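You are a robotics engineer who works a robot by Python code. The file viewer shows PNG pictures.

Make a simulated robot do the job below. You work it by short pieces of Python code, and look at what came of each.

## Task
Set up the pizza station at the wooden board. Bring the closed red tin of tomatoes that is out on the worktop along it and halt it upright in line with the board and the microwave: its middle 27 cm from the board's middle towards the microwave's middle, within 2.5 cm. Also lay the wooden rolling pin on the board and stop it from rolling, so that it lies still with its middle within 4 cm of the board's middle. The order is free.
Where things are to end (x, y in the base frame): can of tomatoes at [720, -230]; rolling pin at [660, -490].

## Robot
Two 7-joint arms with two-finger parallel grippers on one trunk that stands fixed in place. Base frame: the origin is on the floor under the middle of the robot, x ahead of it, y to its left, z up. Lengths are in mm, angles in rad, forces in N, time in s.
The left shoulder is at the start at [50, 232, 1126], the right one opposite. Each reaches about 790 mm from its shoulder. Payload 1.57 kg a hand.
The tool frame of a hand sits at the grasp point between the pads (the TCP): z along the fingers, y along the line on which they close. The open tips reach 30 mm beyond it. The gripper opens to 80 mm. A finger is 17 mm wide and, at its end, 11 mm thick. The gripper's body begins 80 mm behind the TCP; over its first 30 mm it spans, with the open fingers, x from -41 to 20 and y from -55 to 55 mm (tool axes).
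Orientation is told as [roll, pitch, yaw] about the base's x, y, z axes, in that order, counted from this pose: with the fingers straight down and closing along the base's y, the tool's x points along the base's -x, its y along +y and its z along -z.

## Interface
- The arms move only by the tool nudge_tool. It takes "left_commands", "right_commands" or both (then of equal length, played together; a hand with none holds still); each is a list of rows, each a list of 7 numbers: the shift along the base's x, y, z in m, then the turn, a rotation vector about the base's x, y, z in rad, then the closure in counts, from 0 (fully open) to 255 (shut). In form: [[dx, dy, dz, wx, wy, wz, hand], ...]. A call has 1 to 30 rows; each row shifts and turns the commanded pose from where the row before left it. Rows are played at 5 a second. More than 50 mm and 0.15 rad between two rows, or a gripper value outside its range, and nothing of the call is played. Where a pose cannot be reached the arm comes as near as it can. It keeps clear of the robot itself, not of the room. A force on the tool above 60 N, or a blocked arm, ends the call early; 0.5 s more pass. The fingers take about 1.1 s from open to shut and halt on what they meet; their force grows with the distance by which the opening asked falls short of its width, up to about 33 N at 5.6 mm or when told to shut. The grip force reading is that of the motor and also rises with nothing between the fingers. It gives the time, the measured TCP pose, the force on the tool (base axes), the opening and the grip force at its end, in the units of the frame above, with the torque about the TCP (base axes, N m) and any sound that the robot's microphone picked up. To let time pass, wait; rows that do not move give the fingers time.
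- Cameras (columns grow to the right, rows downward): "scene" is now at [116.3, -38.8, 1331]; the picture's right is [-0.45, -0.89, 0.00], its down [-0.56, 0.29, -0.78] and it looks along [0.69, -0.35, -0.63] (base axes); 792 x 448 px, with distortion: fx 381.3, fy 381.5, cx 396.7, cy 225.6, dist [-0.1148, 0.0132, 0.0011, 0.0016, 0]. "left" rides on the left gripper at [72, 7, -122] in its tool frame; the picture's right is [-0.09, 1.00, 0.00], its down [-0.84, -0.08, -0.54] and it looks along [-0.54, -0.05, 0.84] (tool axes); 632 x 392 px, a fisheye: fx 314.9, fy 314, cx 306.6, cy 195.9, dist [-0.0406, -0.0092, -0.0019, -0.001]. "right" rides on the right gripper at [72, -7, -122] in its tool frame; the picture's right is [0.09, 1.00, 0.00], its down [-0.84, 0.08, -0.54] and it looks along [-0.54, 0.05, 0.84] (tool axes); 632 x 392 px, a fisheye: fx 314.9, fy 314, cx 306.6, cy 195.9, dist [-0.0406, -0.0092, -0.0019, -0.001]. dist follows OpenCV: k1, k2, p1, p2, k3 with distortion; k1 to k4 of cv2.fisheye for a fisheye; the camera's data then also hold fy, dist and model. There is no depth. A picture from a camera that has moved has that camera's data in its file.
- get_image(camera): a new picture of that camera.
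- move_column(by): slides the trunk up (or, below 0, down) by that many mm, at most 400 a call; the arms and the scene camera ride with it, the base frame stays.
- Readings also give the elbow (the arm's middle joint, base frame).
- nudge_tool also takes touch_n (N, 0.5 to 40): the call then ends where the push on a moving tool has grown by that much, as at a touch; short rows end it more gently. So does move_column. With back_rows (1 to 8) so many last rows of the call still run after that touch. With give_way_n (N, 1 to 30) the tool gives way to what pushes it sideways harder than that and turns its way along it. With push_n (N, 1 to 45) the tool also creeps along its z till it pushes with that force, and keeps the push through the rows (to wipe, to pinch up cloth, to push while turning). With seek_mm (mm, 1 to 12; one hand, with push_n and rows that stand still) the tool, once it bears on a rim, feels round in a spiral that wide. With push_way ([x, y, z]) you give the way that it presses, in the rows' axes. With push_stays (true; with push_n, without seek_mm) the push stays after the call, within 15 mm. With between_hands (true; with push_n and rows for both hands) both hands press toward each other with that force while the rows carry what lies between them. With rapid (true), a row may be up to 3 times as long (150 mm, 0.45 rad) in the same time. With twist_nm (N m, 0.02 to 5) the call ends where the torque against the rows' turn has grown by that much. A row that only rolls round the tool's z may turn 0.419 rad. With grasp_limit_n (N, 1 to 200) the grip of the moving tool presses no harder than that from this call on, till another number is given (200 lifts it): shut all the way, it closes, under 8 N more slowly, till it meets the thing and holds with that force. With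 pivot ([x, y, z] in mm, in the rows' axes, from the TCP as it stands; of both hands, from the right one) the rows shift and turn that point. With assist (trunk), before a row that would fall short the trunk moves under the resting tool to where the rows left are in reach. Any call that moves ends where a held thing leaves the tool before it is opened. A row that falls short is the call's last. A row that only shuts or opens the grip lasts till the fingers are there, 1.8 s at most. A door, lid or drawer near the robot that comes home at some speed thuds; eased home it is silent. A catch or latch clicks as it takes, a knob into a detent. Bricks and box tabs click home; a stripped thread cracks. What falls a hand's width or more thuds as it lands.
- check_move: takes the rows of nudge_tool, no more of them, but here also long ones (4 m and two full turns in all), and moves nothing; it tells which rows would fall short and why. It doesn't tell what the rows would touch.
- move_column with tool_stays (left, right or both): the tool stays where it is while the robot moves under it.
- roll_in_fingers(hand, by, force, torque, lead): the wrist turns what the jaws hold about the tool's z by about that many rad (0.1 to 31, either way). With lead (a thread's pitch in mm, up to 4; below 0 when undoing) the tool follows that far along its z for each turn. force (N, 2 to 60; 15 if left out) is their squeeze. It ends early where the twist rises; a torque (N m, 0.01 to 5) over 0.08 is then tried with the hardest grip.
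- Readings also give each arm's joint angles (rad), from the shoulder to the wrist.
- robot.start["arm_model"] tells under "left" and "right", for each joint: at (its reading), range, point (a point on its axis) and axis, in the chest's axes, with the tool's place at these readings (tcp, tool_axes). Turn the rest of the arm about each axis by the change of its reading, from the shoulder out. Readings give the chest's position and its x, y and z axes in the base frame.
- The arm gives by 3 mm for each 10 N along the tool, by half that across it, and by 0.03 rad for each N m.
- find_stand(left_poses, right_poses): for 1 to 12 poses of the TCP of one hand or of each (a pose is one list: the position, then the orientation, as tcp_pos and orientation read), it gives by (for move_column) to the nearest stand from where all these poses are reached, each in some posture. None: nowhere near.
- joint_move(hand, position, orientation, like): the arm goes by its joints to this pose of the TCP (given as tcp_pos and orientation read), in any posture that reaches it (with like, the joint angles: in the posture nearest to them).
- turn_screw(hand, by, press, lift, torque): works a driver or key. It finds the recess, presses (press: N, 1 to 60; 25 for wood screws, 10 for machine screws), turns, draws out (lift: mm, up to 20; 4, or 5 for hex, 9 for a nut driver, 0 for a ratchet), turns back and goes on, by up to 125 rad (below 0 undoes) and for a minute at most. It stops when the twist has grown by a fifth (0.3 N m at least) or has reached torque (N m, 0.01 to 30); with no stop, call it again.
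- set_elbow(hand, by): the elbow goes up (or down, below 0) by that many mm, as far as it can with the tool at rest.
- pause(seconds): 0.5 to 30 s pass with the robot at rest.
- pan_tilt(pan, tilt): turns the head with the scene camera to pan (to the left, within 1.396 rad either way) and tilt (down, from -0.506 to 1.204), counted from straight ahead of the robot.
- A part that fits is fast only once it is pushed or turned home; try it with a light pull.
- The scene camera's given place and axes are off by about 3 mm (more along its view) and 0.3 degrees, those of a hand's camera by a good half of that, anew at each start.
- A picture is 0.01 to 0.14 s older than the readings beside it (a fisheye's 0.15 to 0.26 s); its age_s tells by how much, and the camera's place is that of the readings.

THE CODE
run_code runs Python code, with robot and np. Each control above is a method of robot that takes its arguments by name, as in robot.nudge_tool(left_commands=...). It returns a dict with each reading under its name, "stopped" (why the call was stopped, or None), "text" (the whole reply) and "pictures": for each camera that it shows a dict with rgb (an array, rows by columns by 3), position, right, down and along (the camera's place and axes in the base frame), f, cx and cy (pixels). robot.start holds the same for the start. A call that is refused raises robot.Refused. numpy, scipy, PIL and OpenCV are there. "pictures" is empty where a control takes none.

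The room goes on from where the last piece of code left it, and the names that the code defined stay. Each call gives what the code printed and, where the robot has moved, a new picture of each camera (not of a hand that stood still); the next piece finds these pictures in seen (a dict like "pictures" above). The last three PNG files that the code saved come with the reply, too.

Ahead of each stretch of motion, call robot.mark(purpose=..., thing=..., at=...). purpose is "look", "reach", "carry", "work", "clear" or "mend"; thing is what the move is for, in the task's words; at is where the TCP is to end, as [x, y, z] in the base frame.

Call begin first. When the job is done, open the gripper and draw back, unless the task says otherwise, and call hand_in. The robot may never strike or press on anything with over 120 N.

Request:
begin()

```text
The code runs in /workdir/runs/start0.
time_s: 0.0
left_tcp_pos: [283.7, -30.9, 1243.9]
left_orientation: [-0.002, -0.001, -0.001]
left_force: [-0.9, -0.7, -0.4]
left_wrist_torque: [0.0, 0.0, -0.01]
left_finger_gap: 80.0
left_grip_force: 0.1
left_joint angles: [2.274, 0.03, -1.22, 1.33, -0.902, 2.011, -1.557]
left_elbow: [271.9, 219.9, 1323.1]
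right_tcp_pos: [265.6, -392.9, 1142.7]
right_orientation: [0.0, 0.001, 0.0]
right_force: [-0.2, -1.2, -0.3]
right_wrist_torque: [0.0, 0.02, 0.0]
right_finger_gap: 80.1
right_grip_force: 0.0
right_joint angles: [0.386, 2.007, 0.169, 1.981, -0.937, 1.89, -2.676]
right_elbow: [19.0, -498.5, 1252.3]
trunk travel left (down, up): [-295.0, 148.0]
chest position: [-1.5, -0.9, 1126.3]
chest axes: [[1.0, -0.0004, 0.0], [0.0004, 1.0, 0.0], [0.0, 0.0, 1.0]]
head pan, tilt: [-0.469, 0.682]
at 0 s; pictures: scene, right, left
```

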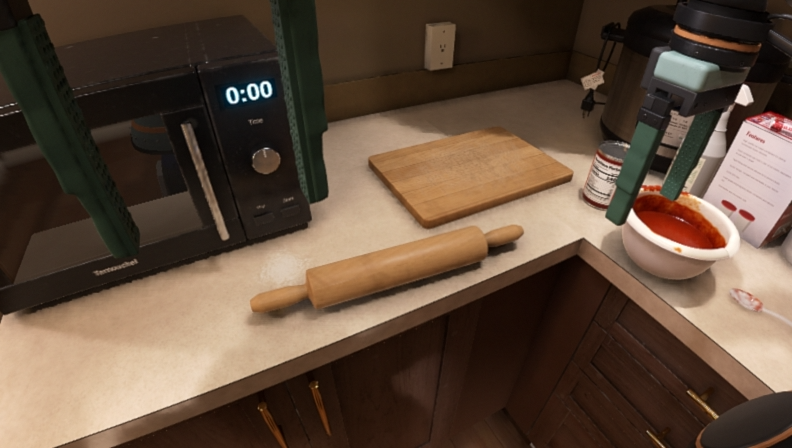

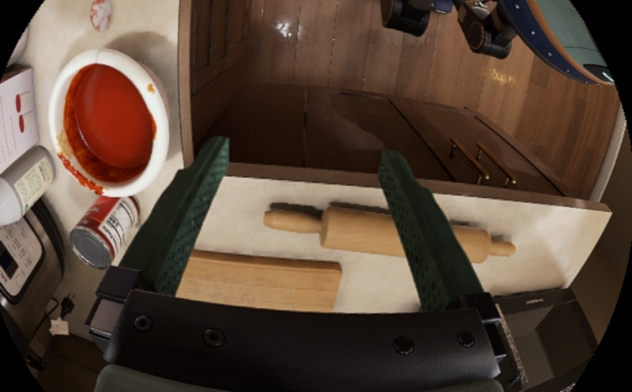

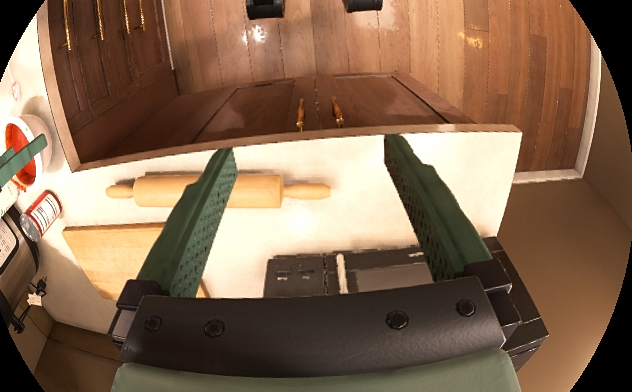

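```python
import cv2, numpy as np
from PIL import Image
S=robot.start
print(S.keys())
for k,v in S['pictures'].items():
    print(k,{a:(b if a!='rgb' else b.shape) for a,b in v.items()})
print(S['arm_model'])
def save(p,name,box=None,s=2):
    im=Image.fromarray(np.asarray(p['rgb']).astype(np.uint8))
    if box: im=im.crop(box)
    im=im.resize((int(im.width*s),int(im.height*s)),Image.LANCZOS); im.save(name)
P0=S['pictures']
save(P0['scene'],'s.png');save(P0['right'],'r.png',s=2.5);save(P0['left'],'l.png',s=2.5)
```

```text
dict_keys(['stopped', 'text', 'time_s', 'left_tcp_pos', 'left_orientation', 'left_force', 'left_wrist_torque', 'left_finger_gap', 'left_grip_force', 'left_joint angles', 'left_elbow', 'right_tcp_pos', 'right_orientation', 'right_force', 'right_wrist_torque', 'right_finger_gap', 'right_grip_force', 'right_joint angles', 'right_elbow', 'trunk travel left (down, up)', 'chest position', 'chest axes', 'head pan, tilt', 'pictures', 'arm_model'])
scene {'position': array([ 116.3,  -38.8, 1331. ]), 'right': array([-0.4529, -0.8915,  0.    ]), 'down': array([-0.5628,  0.2859, -0.7755]), 'along': array([ 0.6914, -0.3513, -0.6313]), 'f': 381.3, 'cx': 396.7, 'cy': 225.6, 'fy': 381.5, 'dist': array([-0.1148,  0.0132,  0.0011,  0.0016,  0.    ]), 'model': 'radial', 'age_s': 0.037, 'rgb': (448, 792, 3)}
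right {'position': array([ 194.3, -398.4, 1263.2]), 'right': array([-0.0908,  0.9959, -0.0018]), 'down': array([0.8369, 0.0774, 0.5419]), 'along': array([ 0.5398,  0.0477, -0.8404]), 'f': 314.9, 'cx': 306.6, 'cy': 195.9, 'fy': 314.0, 'dist': array([-0.0406, -0.0092, -0.0019, -0.001 ]), 'model': 'fisheye', 'age_s': 0.195, 'rgb': (392, 632, 3)}
left {'position': array([ 211.1,  -24.4, 1366.1]), 'right': array([ 0.0924,  0.9957, -0.0015]), 'down': array([ 0.837 , -0.0768,  0.5416]), 'along': array([ 0.5393, -0.0512, -0.8406]), 'f': 314.9, 'cx': 306.6, 'cy': 195.9, 'fy': 314.0, 'dist': array([-0.0406, -0.0092, -0.0019, -0.001 ]), 'model': 'fisheye', 'age_s': 0.23, 'rgb': (392, 632, 3)}
{'left': {'at': [2.27329, 0.02915, -1.22051, 1.32942, -0.90303, 2.00992, -1.55648], 'range': [[-1.15192, 2.96706], [-0.40143, 2.56563], [-2.56563, 2.56563], [0.03491, 2.51327], [-2.86234, 2.86234], [-2.00713, 2.00713], [-3.00197, 3.00197]], 'point': [[50.0, 167.7, 0.0], [50.0, 232.1, 0.0], [117.4, 234.7, 57.1], [270.7, 221.9, 195.8], [285.3, 144.4, 245.8], [282.8, -30.9, 328.4], [282.8, -31.0, 273.4]], 'axis': [[0.0, -1.0, 0.0], [-0.6461, 0.0, 0.7632], [-0.7629, -0.0291, -0.6459], [0.6145, -0.3431, -0.7104], [0.0127, 0.9047, -0.4259], [0.9999, -0.0141, 0.0], [0.0, 0.0008, 1.0]], 'slides': [False, False, False, False, False, False, False], 'tcp': [282.8, -31.1, 118.4], 'tool_axes': [[-1.0, -0.0003, 0.0], [-0.0003, 1.0, -0.0008], [0.0, -0.0008, -1.0]]}, 'right': {'at': [0.38589, 2.00678, 0.16965, 1.9806, -0.93637, 1.89037, -2.67576], 'range': [[-1.15192, 2.96706], [-0.40143, 2.56563], [-2.56563, 2.56563], [0.03491, 2.51327], [-2.86234, 2.86234], [-2.00713, 2.00713], [-3.00197, 3.00197]], 'point': [[50.0, -167.7, 0.0], [50.0, -232.1, 0.0], [36.0, -312.2, 34.6], [20.3, -497.6, 125.5], [101.5, -474.8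, 165.4], [265.9, -392.1, 226.4], [265.9, -392.1, 171.4]], 'axis': [[0.0, -1.0, 0.0], [-0.9265, 0.0, -0.3764], [-0.1589, -0.9065, 0.3912], [-0.4928, 0.4162, 0.7642], [0.848, 0.4265, 0.3145], [-0.4491, 0.8935, -0.0007], [0.0007, -0.0005, -1.0]], 'slides': [False, False, False, False, False, False, False], 'tcp': [266.0, -392.2, 16.4], 'tool_axes': [[-1.0, 0.0001, -0.0007], [0.0001, 1.0, -0.0005], [0.0007, -0.0005, -1.0]]}}
at 0 s; pictures: s.png, r.png, l.png
```

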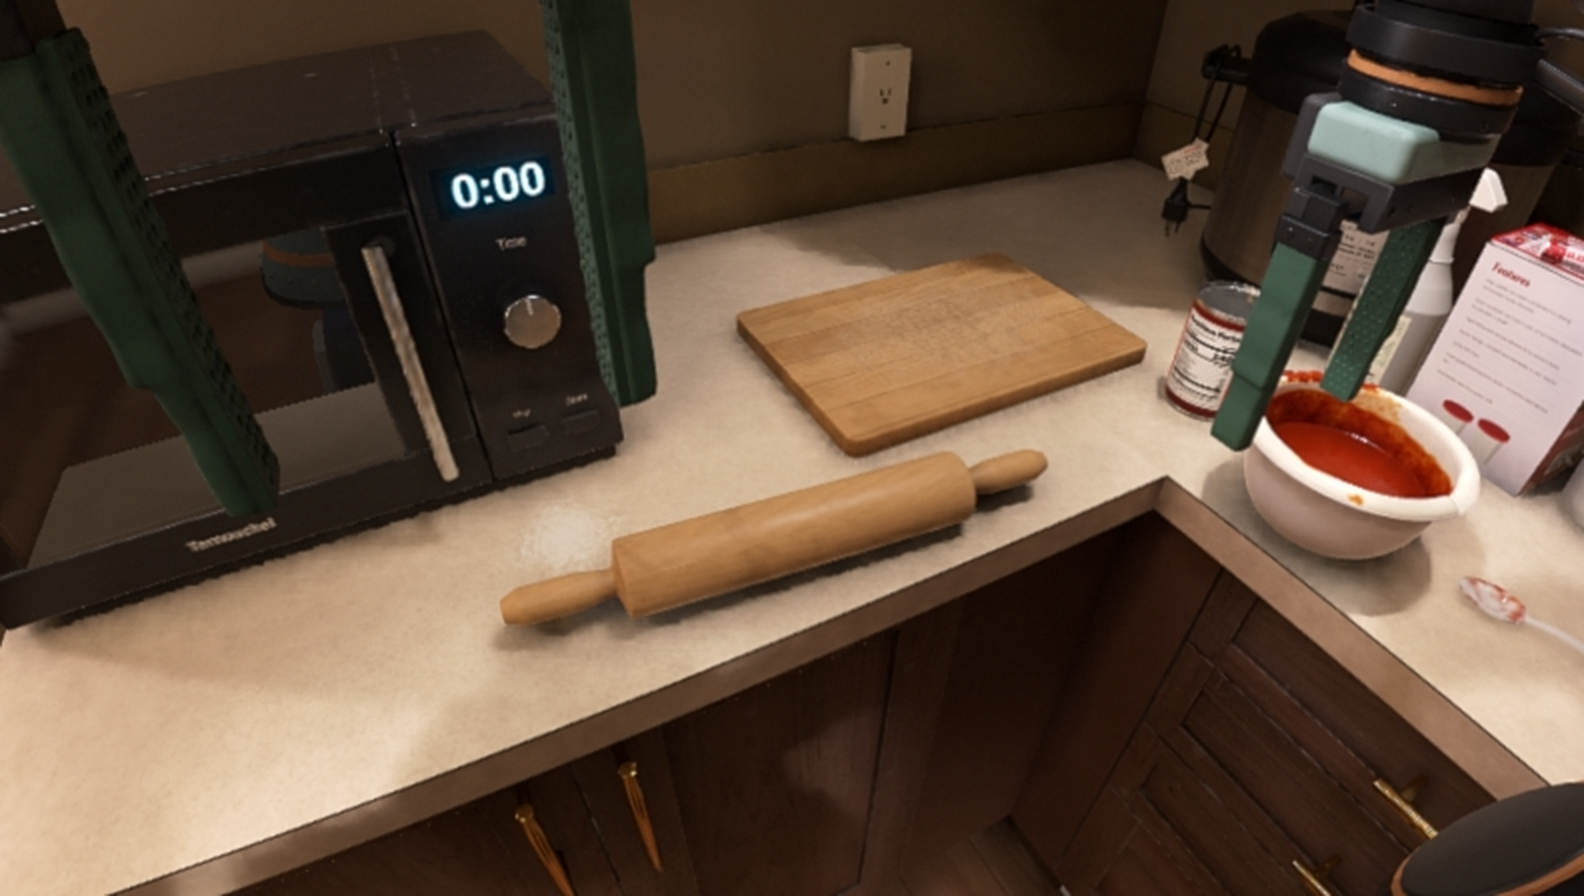

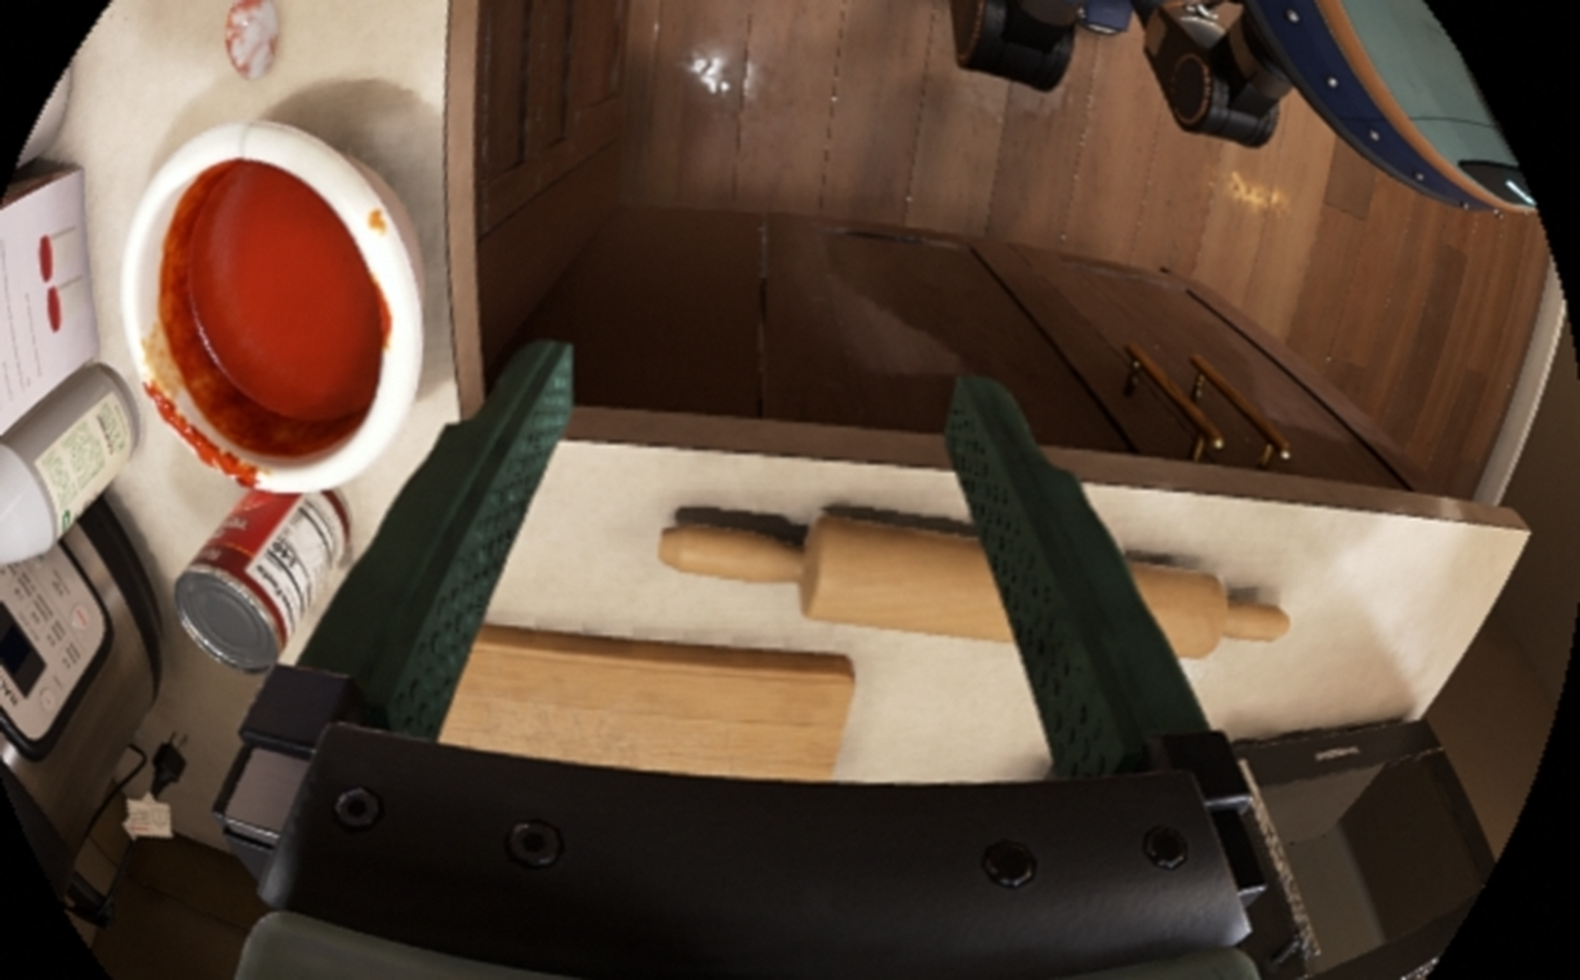

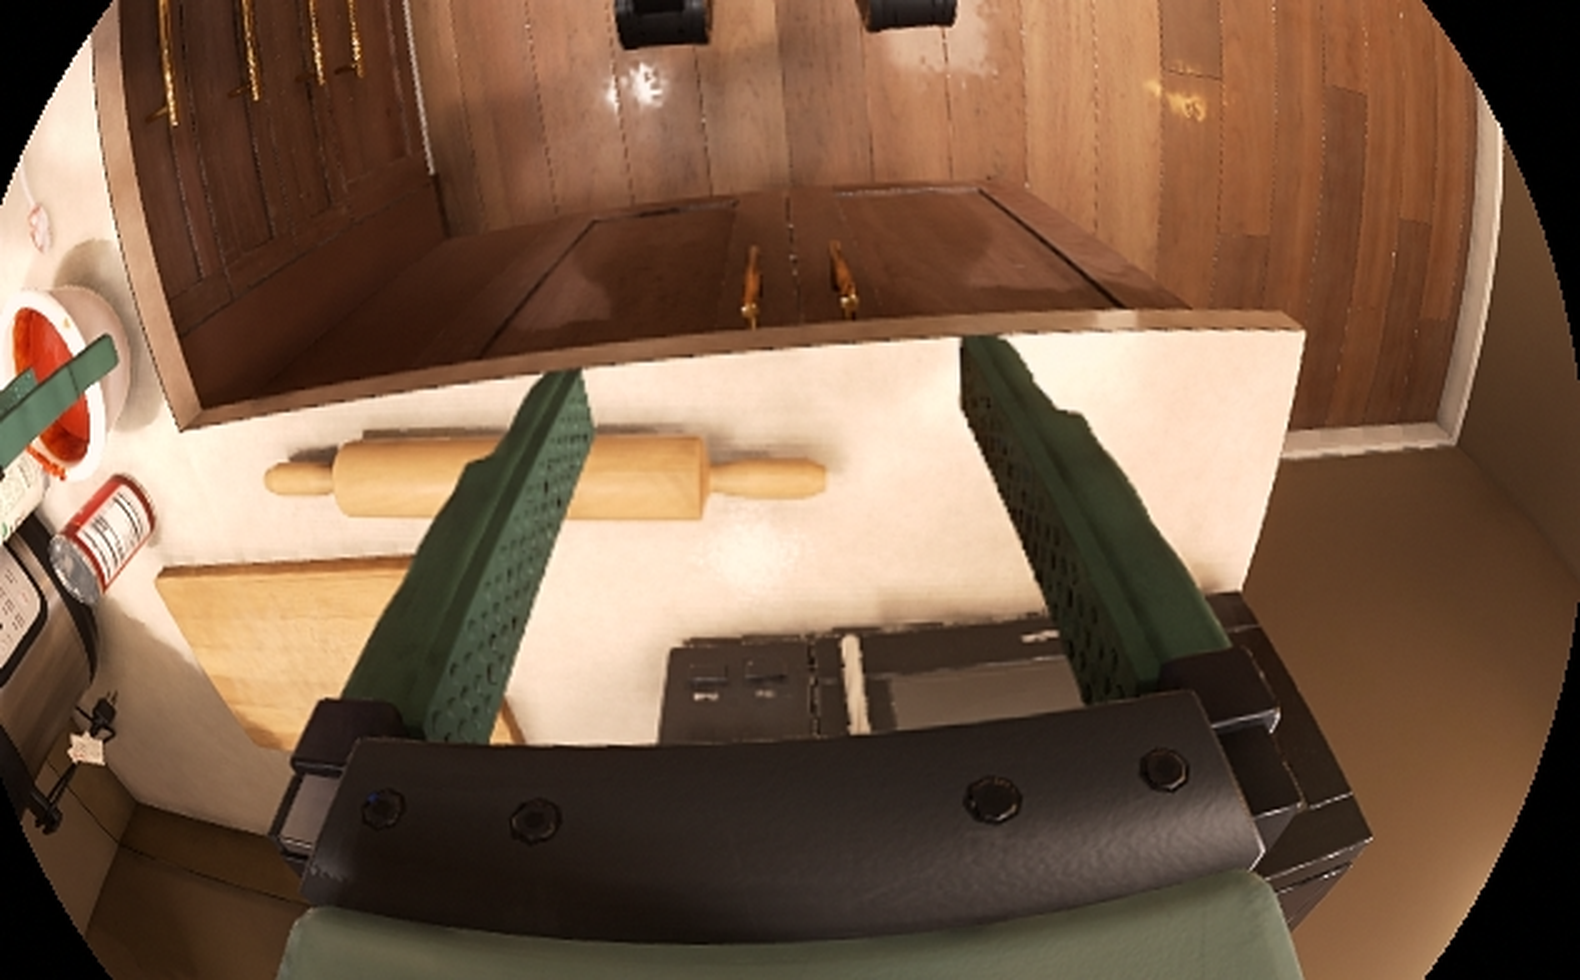

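```python
def Kof(p): return np.array([[p['f'],0,p['cx']],[0,p['fy'],p['cy']],[0,0,1.]])
def Rof(p): return np.array([p['right'],p['down'],p['along']]).T
def ray(p,u,v):
    pt=np.array([[[u,v]]],float)
    if p['model']=='fisheye': x=cv2.fisheye.undistortPoints(pt,Kof(p),np.array(p['dist'],float))[0,0]
    else: x=cv2.undistortPointsIter(pt,Kof(p),np.array(p['dist'],float),None,None,(3,100,1e-9))[0,0]
    d=Rof(p)@np.array([x[0],x[1],1]); return np.array(p['position'],float),d/np.linalg.norm(d)
def onz(p,u,v,z):
    o,d=ray(p,u,v); return o+d*(z-o[2])/d[2]
def proj(p,X):
    X=np.atleast_2d(np.array(X,float)); c=(X-p['position'])@Rof(p)
    if p['model']=='fisheye': return cv2.fisheye.projectPoints(c[None],np.zeros(3),np.zeros(3),Kof(p),np.array(p['dist'],float))[0].reshape(-1,2)
    return cv2.projectPoints(c,np.zeros(3),np.zeros(3),Kof(p),np.array(p['dist'],float))[0].reshape(-1,2)
def tri(obs):
    A=np.zeros((3,3));b=np.zeros(3);rs=[]
    for p,u,v in obs:
        o,d=ray(p,u,v);M=np.eye(3)-np.outer(d,d);A+=M;b+=M@o;rs.append((o,M))
    X=np.linalg.solve(A,b); return X.round(1),[round(float(np.linalg.norm(M@(X-o))),1) for o,M in rs]
s,r,l=P0['scene'],P0['right'],P0['left']
def q(u,v,k): return ((u+.5)/k-.5,(v+.5)/k-.5)
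print('inner corner',tri([(s,*q(1167,476,2)),(l,*q(180,431,2.5))]))
print('left corner',tri([(r,*q(1530,533,2.5)),(l,*q(1304,331,2.5))]))
print('pin L',tri([(s,*q(503,608,2)),(r,*q(1289,624,2.5)),(l,*q(827,479,2.5))]))
print('pin R',tri([(s,*q(1046,462,2)),(r,*q(660,546,2.5)),(l,*q(265,479,2.5))]))
print('board near left',tri([(s,*q(853,441,2)),(r,*q(853,675,2.5))]))
print('board near right',tri([(s,*q(1146,344,2)),(l,*q(156,579,2.5))]))
print('tin top',tri([(s,*q(1232,301,2)),(r,*q(226,619,2.5)),(l,*q(75,567,2.5))]))
save(s,'s.png',(560,110,720,260),6);save(r,'r.png',(30,160,190,300),6);save(l,'l.png',(0,160,100,270),8)
```

```text
inner corner (array([ 395.4, -531.4,  919.1]), [1.9, 1.9])
left corner (array([399.6, 356. , 912.3]), [1.0, 1.0])
pin L (array([478.3, -11.6, 943.5]), [3.2, 2.1, 1.1])
pin R (array([ 440.8, -432. ,  939.2]), [0.6, 0.8, 1.3])
board near left (array([ 544.5, -313.7,  927.2]), [2.8, 2.8])
board near right (array([ 524.8, -632.2,  950.2]), [2.9, 2.9])
tin top (array([ 467.5, -668.8, 1013.8]), [7.0, 2.9, 5.0])
at 0 s; pictures: s.png, r.png, l.png
```

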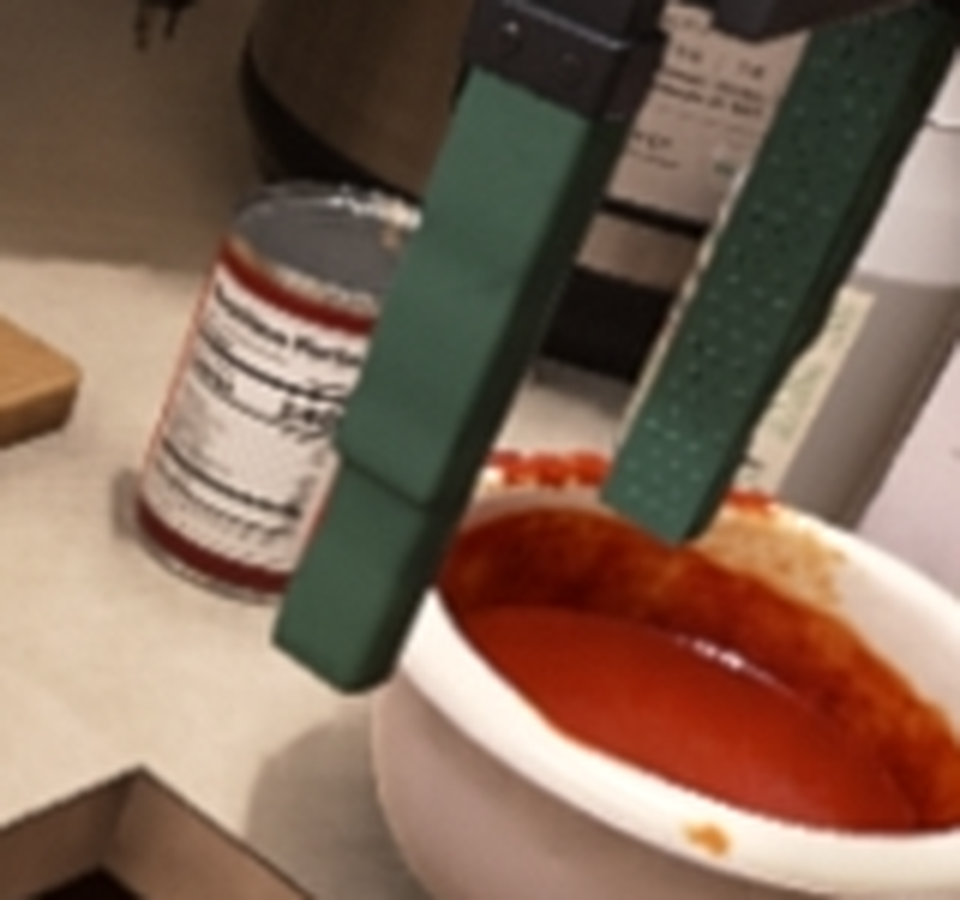

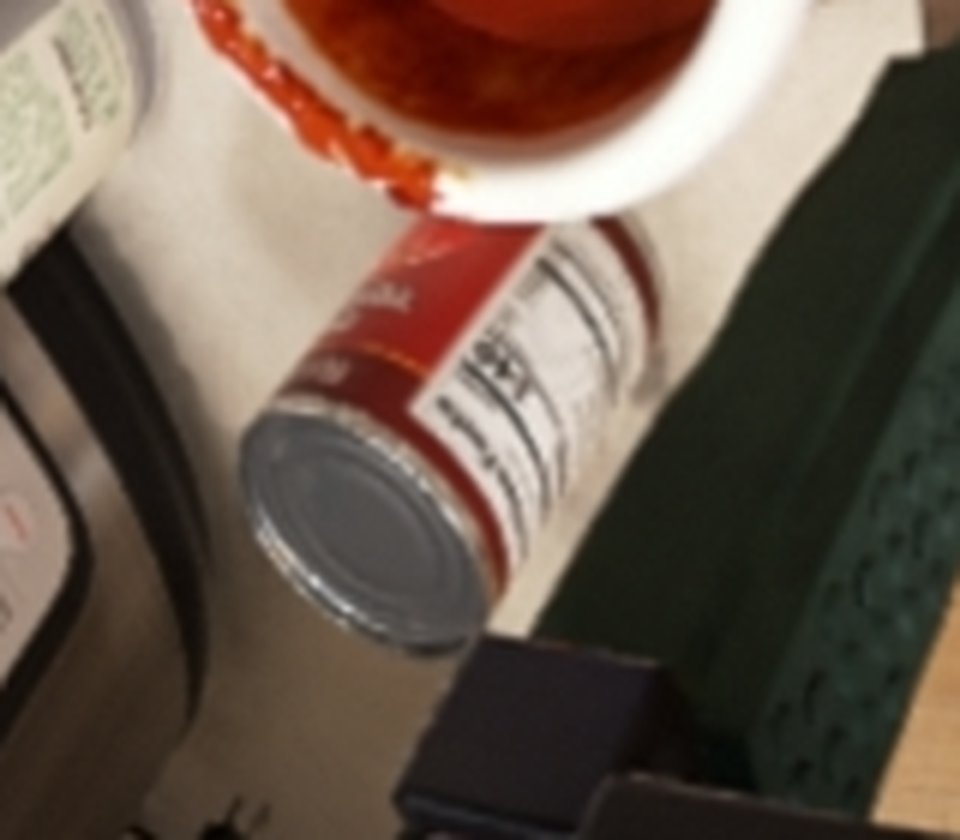

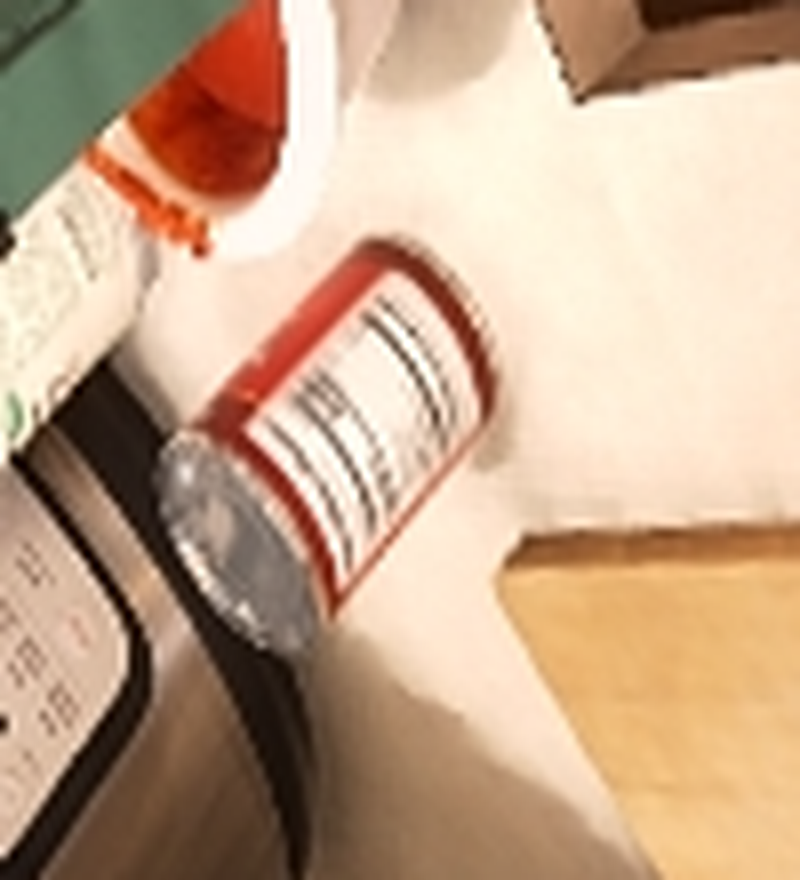

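```python
from scipy.optimize import least_squares
def qq(pts,x0,y0,k): return [((u+.5)/k-.5+x0,(v+.5)/k-.5+y0) for u,v in pts]
top_r=qq([(240,455),(250,418),(290,398),(350,412),(410,455),(460,520),(488,590),(478,635),(430,655),(370,640),(305,590),(255,520)],30,160,6)
top_l=qq([(160,470),(180,432),(215,447),(270,505),(305,570),(320,630),(295,657),(245,640),(190,580),(163,520)],0,160,8)
top_s=qq([(228,232),(250,197),(310,180),(370,188),(415,205),(265,272),(320,296),(375,308)],560,110,6)
bot_s=qq([(135,520),(160,558),(205,587),(265,603)],560,110,6)
bot_l=qq([(365,238),(400,234),(445,268),(485,325),(500,385)],0,160,8)
bot_r=qq([(625,215),(652,260),(667,320)],30,160,6)
def circ(c,rad,z,n=720):
    a=np.linspace(0,2*np.pi,n); return np.c_[c[0]+rad*np.cos(a),c[1]+rad*np.sin(a),np.full(n,z)]
def cres(p,pts,c,rad,z):
    uv=proj(p,circ(c,rad,z,3000)); return [np.min(np.linalg.norm(uv-np.array(t),axis=1)) for t in pts]
def res(x):
    return np.r_[cres(r,top_r,x,x[2],x[3]),cres(l,top_l,x,x[2],x[3]),cres(s,top_s,x,x[2],x[3]),cres(s,bot_s,x,x[2],x[4]),cres(l,bot_l,x,x[2],x[4]),cres(r,bot_r,x,x[2],x[4])]
f=least_squares(res,[467,-669,35,1014,913],diff_step=1e-4);print(f.x,np.abs(f.fun).mean())
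def topmap(p,z,name,x0=150,x1=1100,y0=-1050,y1=450):
    X,Y=np.meshgrid(np.arange(x1,x0,-1.),np.arange(y1,y0,-1.),indexing='ij')
    W=np.c_[X.ravel(),Y.ravel(),np.full(X.size,z)]
    uv=proj(p,W).astype(np.float32)
    c=(W-p['position'])@Rof(p); uv[c[:,2]<=0.3*np.linalg.norm(c,axis=1)]=-1
    uv=uv.reshape(*X.shape,2)
    im=cv2.remap(np.asarray(p['rgb']),uv[...,0],uv[...,1],cv2.INTER_CUBIC)
    for x in range(-(-x0//100)*100,x1,100):
        cv2.line(im,(0,x1-x),(im.shape[1],x1-x),(0,200,255),1);cv2.putText(im,str(x),(2,x1-x-2),0,.5,(0,255,255),1)
    for y in range(-(-y0//100)*100,y1,100):
        cv2.line(im,(y1-y,0),(y1-y,im.shape[0]),(0,200,255),1);cv2.putText(im,str(y),(y1-y+2,12),0,.5,(0,255,255),1)
    Image.fromarray(im).save(name)
topmap(s,913,'m.png');topmap(s,932,'m2.png')
```

```text
[ 464.72780762 -669.41886266   38.82612067 1017.58172235  911.348578  ] 0.8565947068309031
at 0 s; pictures: m.png, m2.png
```

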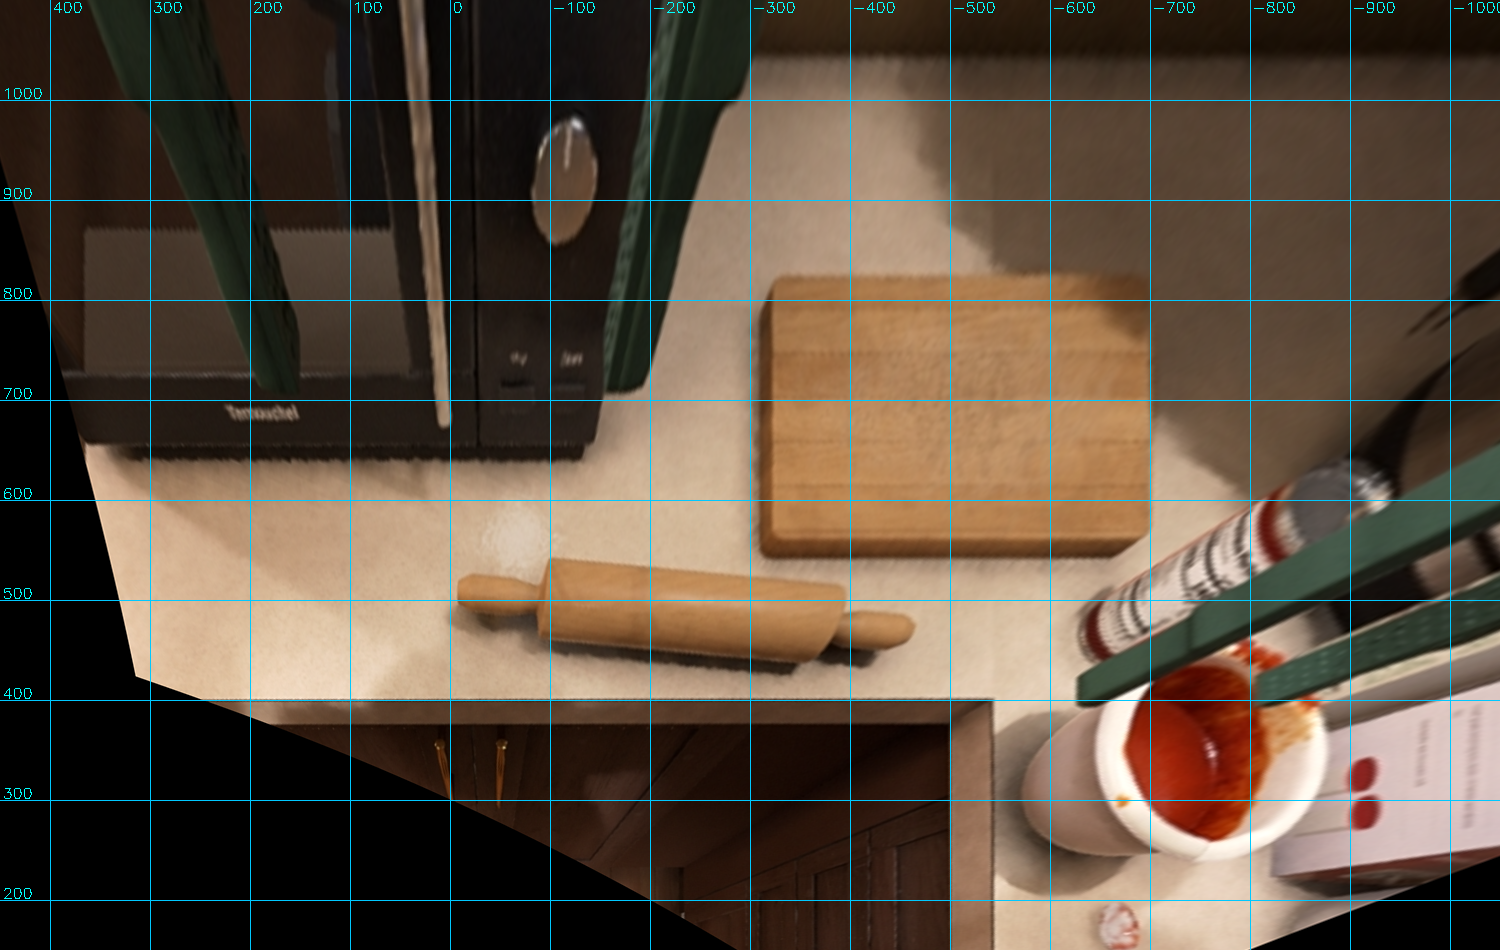

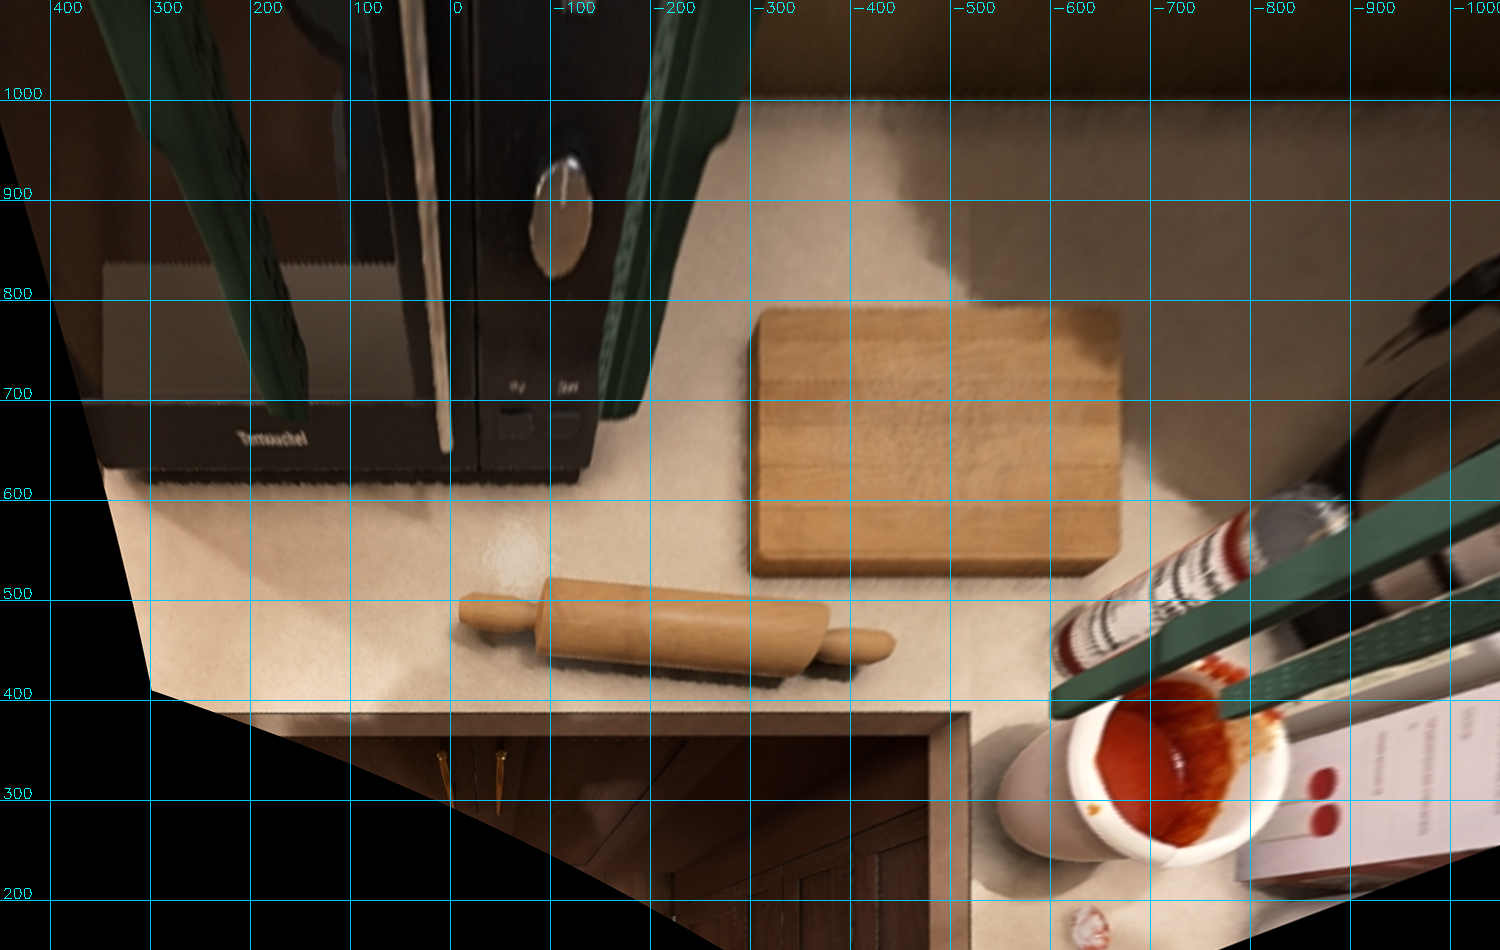

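```python
save(s,'s.png',(240,205,540,325),5);save(r,'r.png',(250,185,530,280),5);save(l,'l.png',(95,155,345,225),6)
rim_r=qq([(245,122),(170,160),(130,240),(122,310),(145,390),(300,492),(370,465),(410,395),(420,320),(400,240),(330,155)],0,0,2.5)
rim_s=qq([(1479,480),(1455,430),(1410,398),(1465,510),(1400,512),(1330,495),(1275,458)],0,0,2)
f=least_squares(lambda x:np.r_[cres(r,rim_r,x,x[2],x[3]),cres(s,rim_s,x,x[2],x[3])],[295,-640,95,990],diff_step=1e-4);print('bowl',f.x,np.abs(f.fun).mean())
print('mw front bottom right',onz(s,*q(623,440,2),925),onz(s,*q(615,455,2),913))
for z in (1170,1190,1210): print(z,onz(s,*q(392,133,2),z),onz(s,*q(483,30,2),z),onz(s,*q(556,105,2),z))
```

```text
bowl [ 297.73274585 -606.0432538    85.11777603 1003.94167403] 1.0739367553148087
mw front bottom right [ 642.30047064 -140.11729865  925.        ] [ 640.6081832  -130.58506015  913.        ]
1170 [ 786.7624441   -26.85521328 1170.        ] [1240.70074742 -160.5029942  1170.        ] [ 788.66497903 -158.56951274 1170.        ]
1190 [ 703.47518397  -28.33903772 1190.        ] [1101.02363594 -145.38460982 1190.        ] [ 705.14137915 -143.6913124  1190.        ]
1210 [ 620.18792383  -29.82286216 1210.        ] [ 961.34652446 -130.26622545 1210.        ] [ 621.61777927 -128.81311206 1210.        ]
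at 0 s; pictures: s.png, r.png, l.png
```

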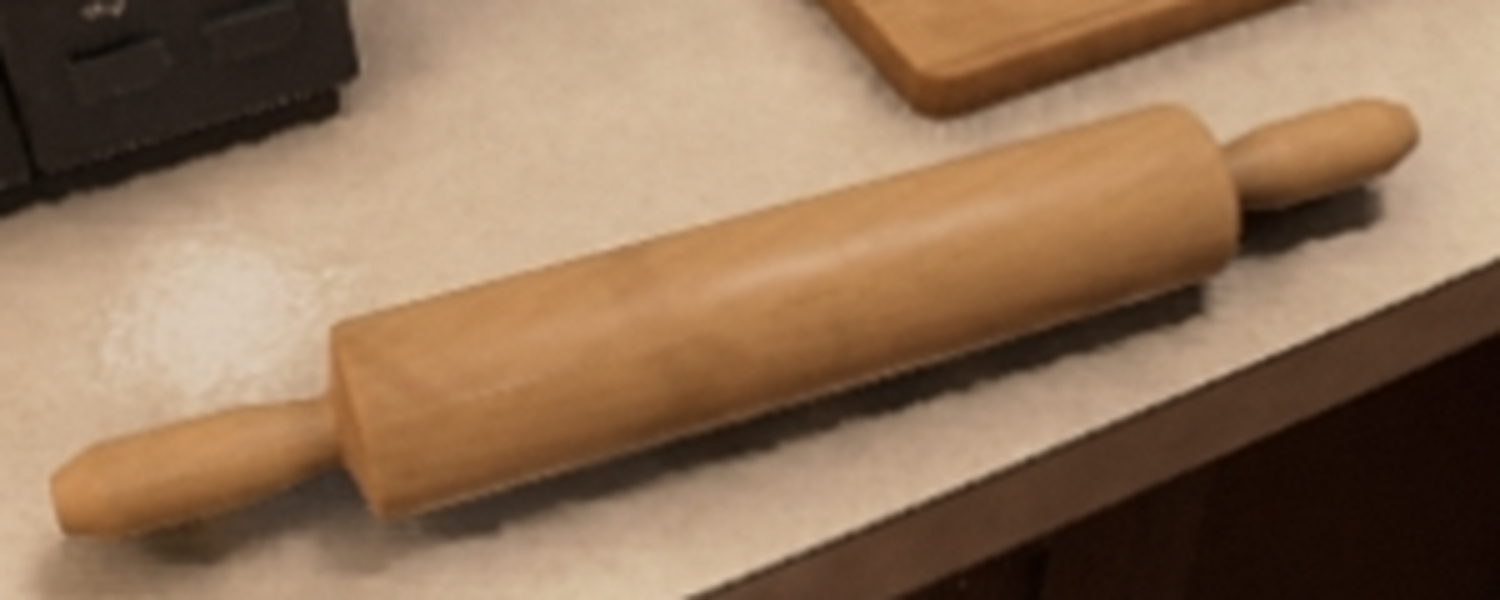

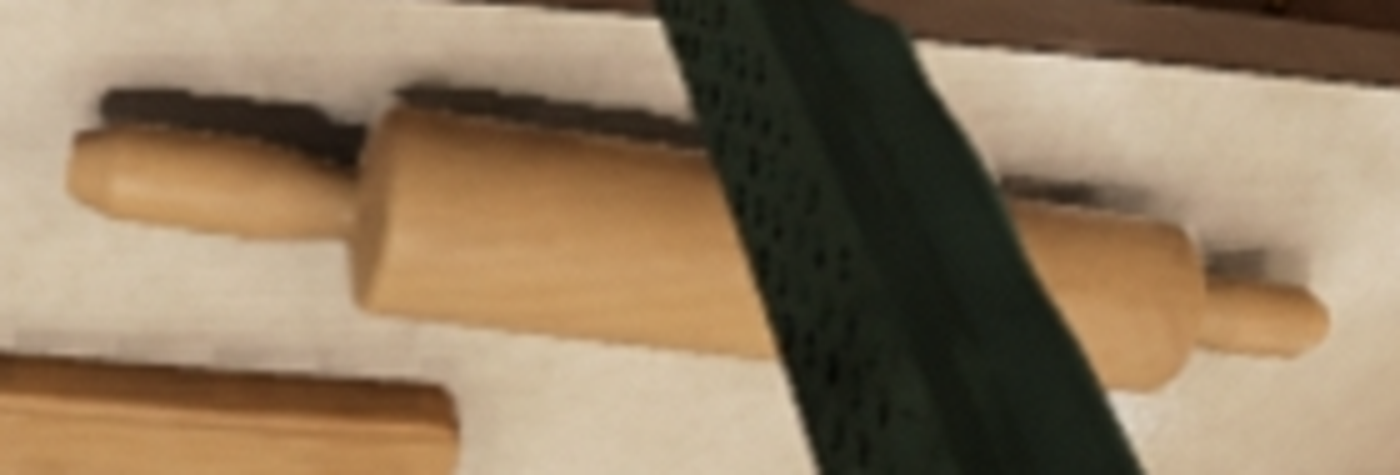

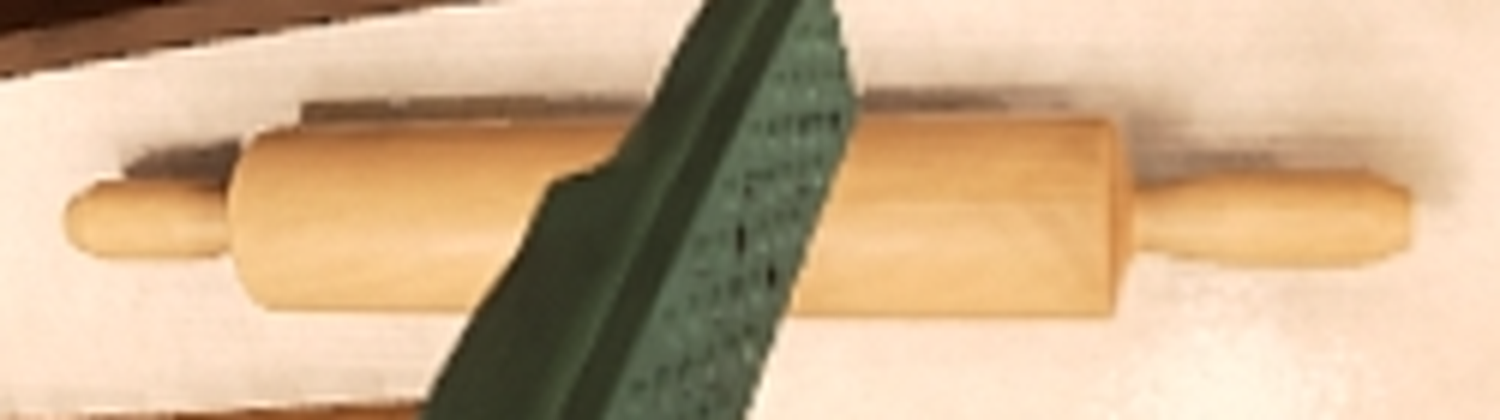

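```python
from scipy.spatial.transform import Rotation as Rot, Slerp
sil=[(s,qq([(345,321),(600,252),(900,170),(1150,104),(400,516),(700,426),(1000,334),(1200,277)],240,205,5)),
     (r,qq([(420,109),(690,153),(1030,207),(1170,225),(380,313),(760,357),(1130,392)],250,185,5)),
     (l,qq([(300,127),(600,120),(880,114),(1100,116),(280,310),(450,314),(820,317),(1100,317)],95,155,6))]
def pres(x):
    c=np.array([x[0],-222,x[1]]);u=np.array([np.sin(x[2]),np.cos(x[2]),0]);out=[]
    for p,pts in sil:
        for t in pts:
            o,d=ray(p,*t);n=np.cross(d,u);n/=np.linalg.norm(n);out.append(abs((c-o)@n)-x[3])
    return out
f=least_squares(pres,[460,942,.09,30]);print(f.x,np.round(f.fun,1))
R0=np.diag([-1.,1,-1])
def Rt(yaw,tilt,side=0):  # degrees; side = turn about the level heading axis
    return Rot.from_euler('z',yaw,degrees=True)*Rot.from_euler('x',side,degrees=True)*Rot.from_euler('y',-tilt,degrees=True)
def rpy(R): return R.as_euler('xyz')
def row(p0,Ra,p1,Rb,g): return [*((np.array(p1,float)-p0)/1000),*(Rb*Ra.inv()).as_rotvec(),g]
pc=np.array(S['right_tcp_pos']);Rc=Rot.from_euler('xyz',S['right_orientation'])
def chk(poses,p=None,R=None):
    p=pc if p is None else p;R=Rc if R is None else R;rows=[]
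    for P,Q in poses: rows.append(row(p,R,P,Q,0));p=np.array(P,float);R=Q
    return robot.check_move(right_commands=rows)['text']
for tilt in (25,30,35):
  for side in (0,8):
    print(tilt,side,chk([([455,-200,1040],Rt(-95,tilt)),([460,-222,950],Rt(-95,tilt)),([480,-240,1020],Rt(-95,tilt)),([660,-485,1010],Rt(-55,tilt,side)),([660,-485,970],Rt(-55,tilt,side))]))
```

```text
[4.46773381e+02 9.58089404e+02 9.41013140e-02 2.59849872e+01] [-0.1  0.4  1.1  1.   0.5 -0.2 -1.  -0.1  1.2  0.6 -0.4  0.3 -1.4 -1.7
 -1.  -0.4 -0.3  0.3 -0.6  0.5  0.8  0.4 -0. ]
25 0 right hand would fall short: row 1, 2, 3, 4, 5 (row 1: joint 1, 2 at its end (1 is at the shoulder); short by 28.0 mm and 0.157 rad; no clear posture reaches the last pose from here; it does with the tool turned by [-0.052, -0.244, 0.087] rad about the base axes; with assist the robot looks for a place from which the rows are in reach)
25 8 right hand would fall short: row 1, 2, 3, 4, 5 (row 1: joint 1, 2 at its end (1 is at the shoulder); short by 28.0 mm and 0.157 rad; another posture of the arm reaches the last pose; with assist the robot looks for a place from which the rows are in reach)
30 0 right hand would fall short: row 1, 2, 3, 4, 5 (row 1: joint 1, 2, 6 at its end (1 is at the shoulder); short by 38.0 mm and 0.209 rad; another posture of the arm reaches the last pose; with assist the robot looks for a place from which the rows are in reach)
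30 8 right hand would fall short: row 1, 2, 3, 4, 5 (row 1: joint 1, 2, 6 at its end (1 is at the shoulder); short by 38.0 mm and 0.209 rad; another posture of the arm reaches the last pose; with assist the robot looks for a place from which the rows are in reach)
35 0 right hand would fall short: row 1, 2, 3, 4, 5 (row 1: joint 2, 6 at its end (1 is at the shoulder); short by 49.0 mm and 0.279 rad; another posture of the arm reaches the last pose; with assist the robot looks for a place from which the rows are in reach)
35 8 right hand would fall short: row 1, 2, 3, 4, 5 (row 1: joint 2, 6 at its end (1 is at the shoulder); short by 49.0 mm and 0.279 rad; another posture of the arm reaches the last pose; with assist the robot looks for a place from which the rows are in reach)
at 0 s; pictures: scene
```

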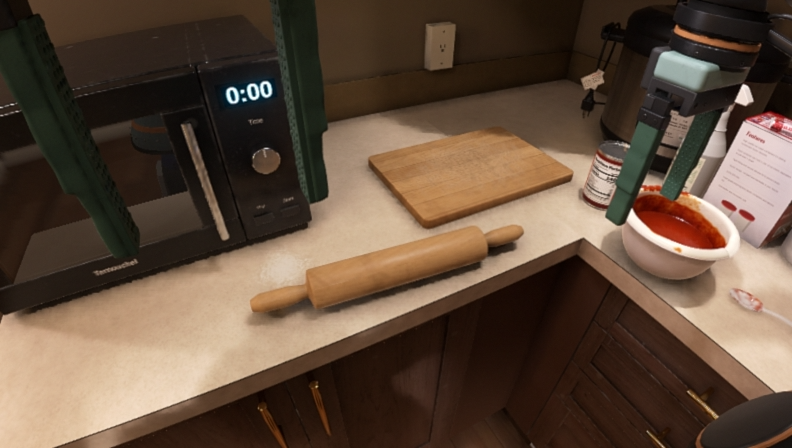

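```python
AM=S['arm_model']['right'];q0=np.array(AM['at']);lo,hi=np.array(AM['range']).T
PT=np.array(AM['point']);AX=np.array(AM['axis']);AX/=np.linalg.norm(AX,axis=1)[:,None]
CH=np.array(S['chest position'])
def fk(qv,dz=0):
    R=np.eye(3);t=np.zeros(3);pts=[]
    for i in range(7):
        pts.append(R@PT[i]+t)
        Ri=cv2.Rodrigues(AX[i]*(qv[i]-q0[i]))[0]
        t=R@(PT[i]-Ri@PT[i])+t;R=R@Ri
    o=CH+[0,0,dz]
    return R@np.array(AM['tcp'])+t+o,R@np.array(AM['tool_axes']).T@R0,np.array(pts)+o
def ik(P,Q,qi,dz=0,w=2.0):
    Qm=Q.as_matrix()
    def rs(qv):
        p,R,_=fk(qv,dz);return np.r_[p-P,300*cv2.Rodrigues(R@Qm.T)[0].ravel(),w*(qv-qi)]
    f=least_squares(rs,np.clip(qi,lo+.011,hi-.011),bounds=(lo+.01,hi-.01),max_nfev=60)
    return f.x,np.linalg.norm(f.fun[:6])
for q4 in (0.035,.1,.2,.3,.5,.7):
    qv=q0.copy();qv[3]=q4;p=fk(qv)[2];print(q4,np.linalg.norm(p[5]-p[1]))
def follow(poses,dz=0,qi=None,p=None,R=None,n=8):
    qi=q0 if qi is None else qi;p=pc+[0,0,dz] if p is None else p;R=Rc if R is None else R
    for P,Q in poses:
        P=np.array(P,float);sl=Slerp([0,1],Rot.concatenate([R,Q]));em=0
        for a in np.linspace(0,1,n+1)[1:]:
            qi,e=ik(p+(P-p)*a,sl(a),qi,dz);em=max(em,e)
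        pts=fk(qi,dz)[2]
        print('  ',P,qi.round(2),'err %.1f'%em,'elb',pts[3].round(),'wr',pts[5].round(),'d',np.linalg.norm(pts[5]-pts[1]).round())
        p=P;R=Q
    return qi
for tilt,side,yw in ((15,15,-55),(20,12,-55),(20,10,-45),(22,10,-50)):
    print(tilt,side,yw)
    follow([([455,-205,1020],Rt(-95,tilt,side)),([460,-222,950],Rt(-95,tilt,side)),([480,-240,1010],Rt(-95,tilt,side)),([655,-485,970],Rt(yw,tilt,side))])
```

```text
0.035 580.1060014347066
0.1 580.7709941531256
0.2 580.5965973813629
0.3 578.9713969544999
0.5 571.3884658929435
0.7 558.0980303610787
15 15 -55
   [ 455. -205. 1020.] [-0.91  2.56  1.05  1.85 -1.42  1.48 -0.33] err 0.0 elb [ 256. -381. 1275.] wr [ 407. -146. 1216.] d 380.0
   [ 460. -222.  950.] [-0.99  2.55  0.9   1.89 -1.54  1.31 -0.27] err 0.0 elb [ 267. -384. 1255.] wr [ 413. -163. 1146.] d 371.0
   [ 480. -240. 1010.] [-0.91  2.52  0.96  1.78 -1.44  1.41 -0.45] err 0.0 elb [ 251. -392. 1270.] wr [ 433. -181. 1206.] d 396.0
   [ 655. -485.  970.] [-1.14  2.56  0.39  0.7  -0.6   0.94 -2.38] err 22.7 elb [ 283. -389. 1213.] wr [ 555. -463. 1166.] d 558.0
20 12 -55
   [ 455. -205. 1020.] [-1.13  2.56  1.31  1.78 -1.53  1.75 -0.33] err 0.1 elb [ 283. -380. 1230.] wr [ 420. -130. 1213.] d 396.0
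   [ 460. -222.  950.] [-1.14  2.55  1.08  1.82 -1.59  1.52 -0.29] err 0.0 elb [ 284. -382. 1224.] wr [ 425. -147. 1143.] d 387.0
   [ 480. -240. 1010.] [-1.06  2.53  1.14  1.71 -1.52  1.62 -0.45] err 0.0 elb [ 271. -388. 1242.] wr [ 445. -165. 1203.] d 410.0
   [ 655. -485.  970.] [-1.14  2.56  0.46  0.75 -0.81  0.92 -2.25] err 18.5 elb [ 284. -388. 1214.] wr [ 559. -446. 1163.] d 554.0
20 10 -45
   [ 455. -205. 1020.] [-1.14  2.56  1.32  1.76 -1.51  1.76 -0.36] err 2.0 elb [ 283. -380. 1228.] wr [ 426. -133. 1215.] d 400.0
   [ 460. -222.  950.] [-1.14  2.56  1.08  1.8  -1.55  1.53 -0.33] err 1.6 elb [ 284. -381. 1224.] wr [ 431. -149. 1145.] d 392.0
   [ 480. -240. 1010.] [-1.07  2.54  1.15  1.68 -1.5   1.64 -0.48] err 0.0 elb [ 274. -386. 1240.] wr [ 452. -165. 1204.] d 417.0
   [ 655. -485.  970.] [-1.14  2.56  0.43  0.73 -0.72  0.93 -2.48] err 19.8 elb [ 283. -389. 1214.] wr [ 557. -453. 1165.] d 556.0
22 10 -50
   [ 455. -205. 1020.] [-1.14  2.56  1.31  1.77 -1.52  1.78 -0.35] err 7.4 elb [ 283. -380. 1228.] wr [ 424. -131. 1213.] d 398.0
   [ 460. -222.  950.] [-1.14  2.56  1.08  1.81 -1.57  1.55 -0.32] err 7.2 elb [ 284. -381. 1224.] wr [ 429. -148. 1144.] d 390.0
   [ 480. -240. 1010.] [-1.11  2.54  1.19  1.67 -1.53  1.7  -0.47] err 5.1 elb [ 279. -383. 1233.] wr [ 453. -159. 1202.] d 418.0
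   [ 655. -485.  970.] [-1.14  2.56  0.46  0.76 -0.84  0.91 -2.32] err 16.8 elb [ 284. -388. 1214.] wr [ 559. -443. 1162.] d 553.0
at 0 s; pictures: none, as the robot has not moved
```

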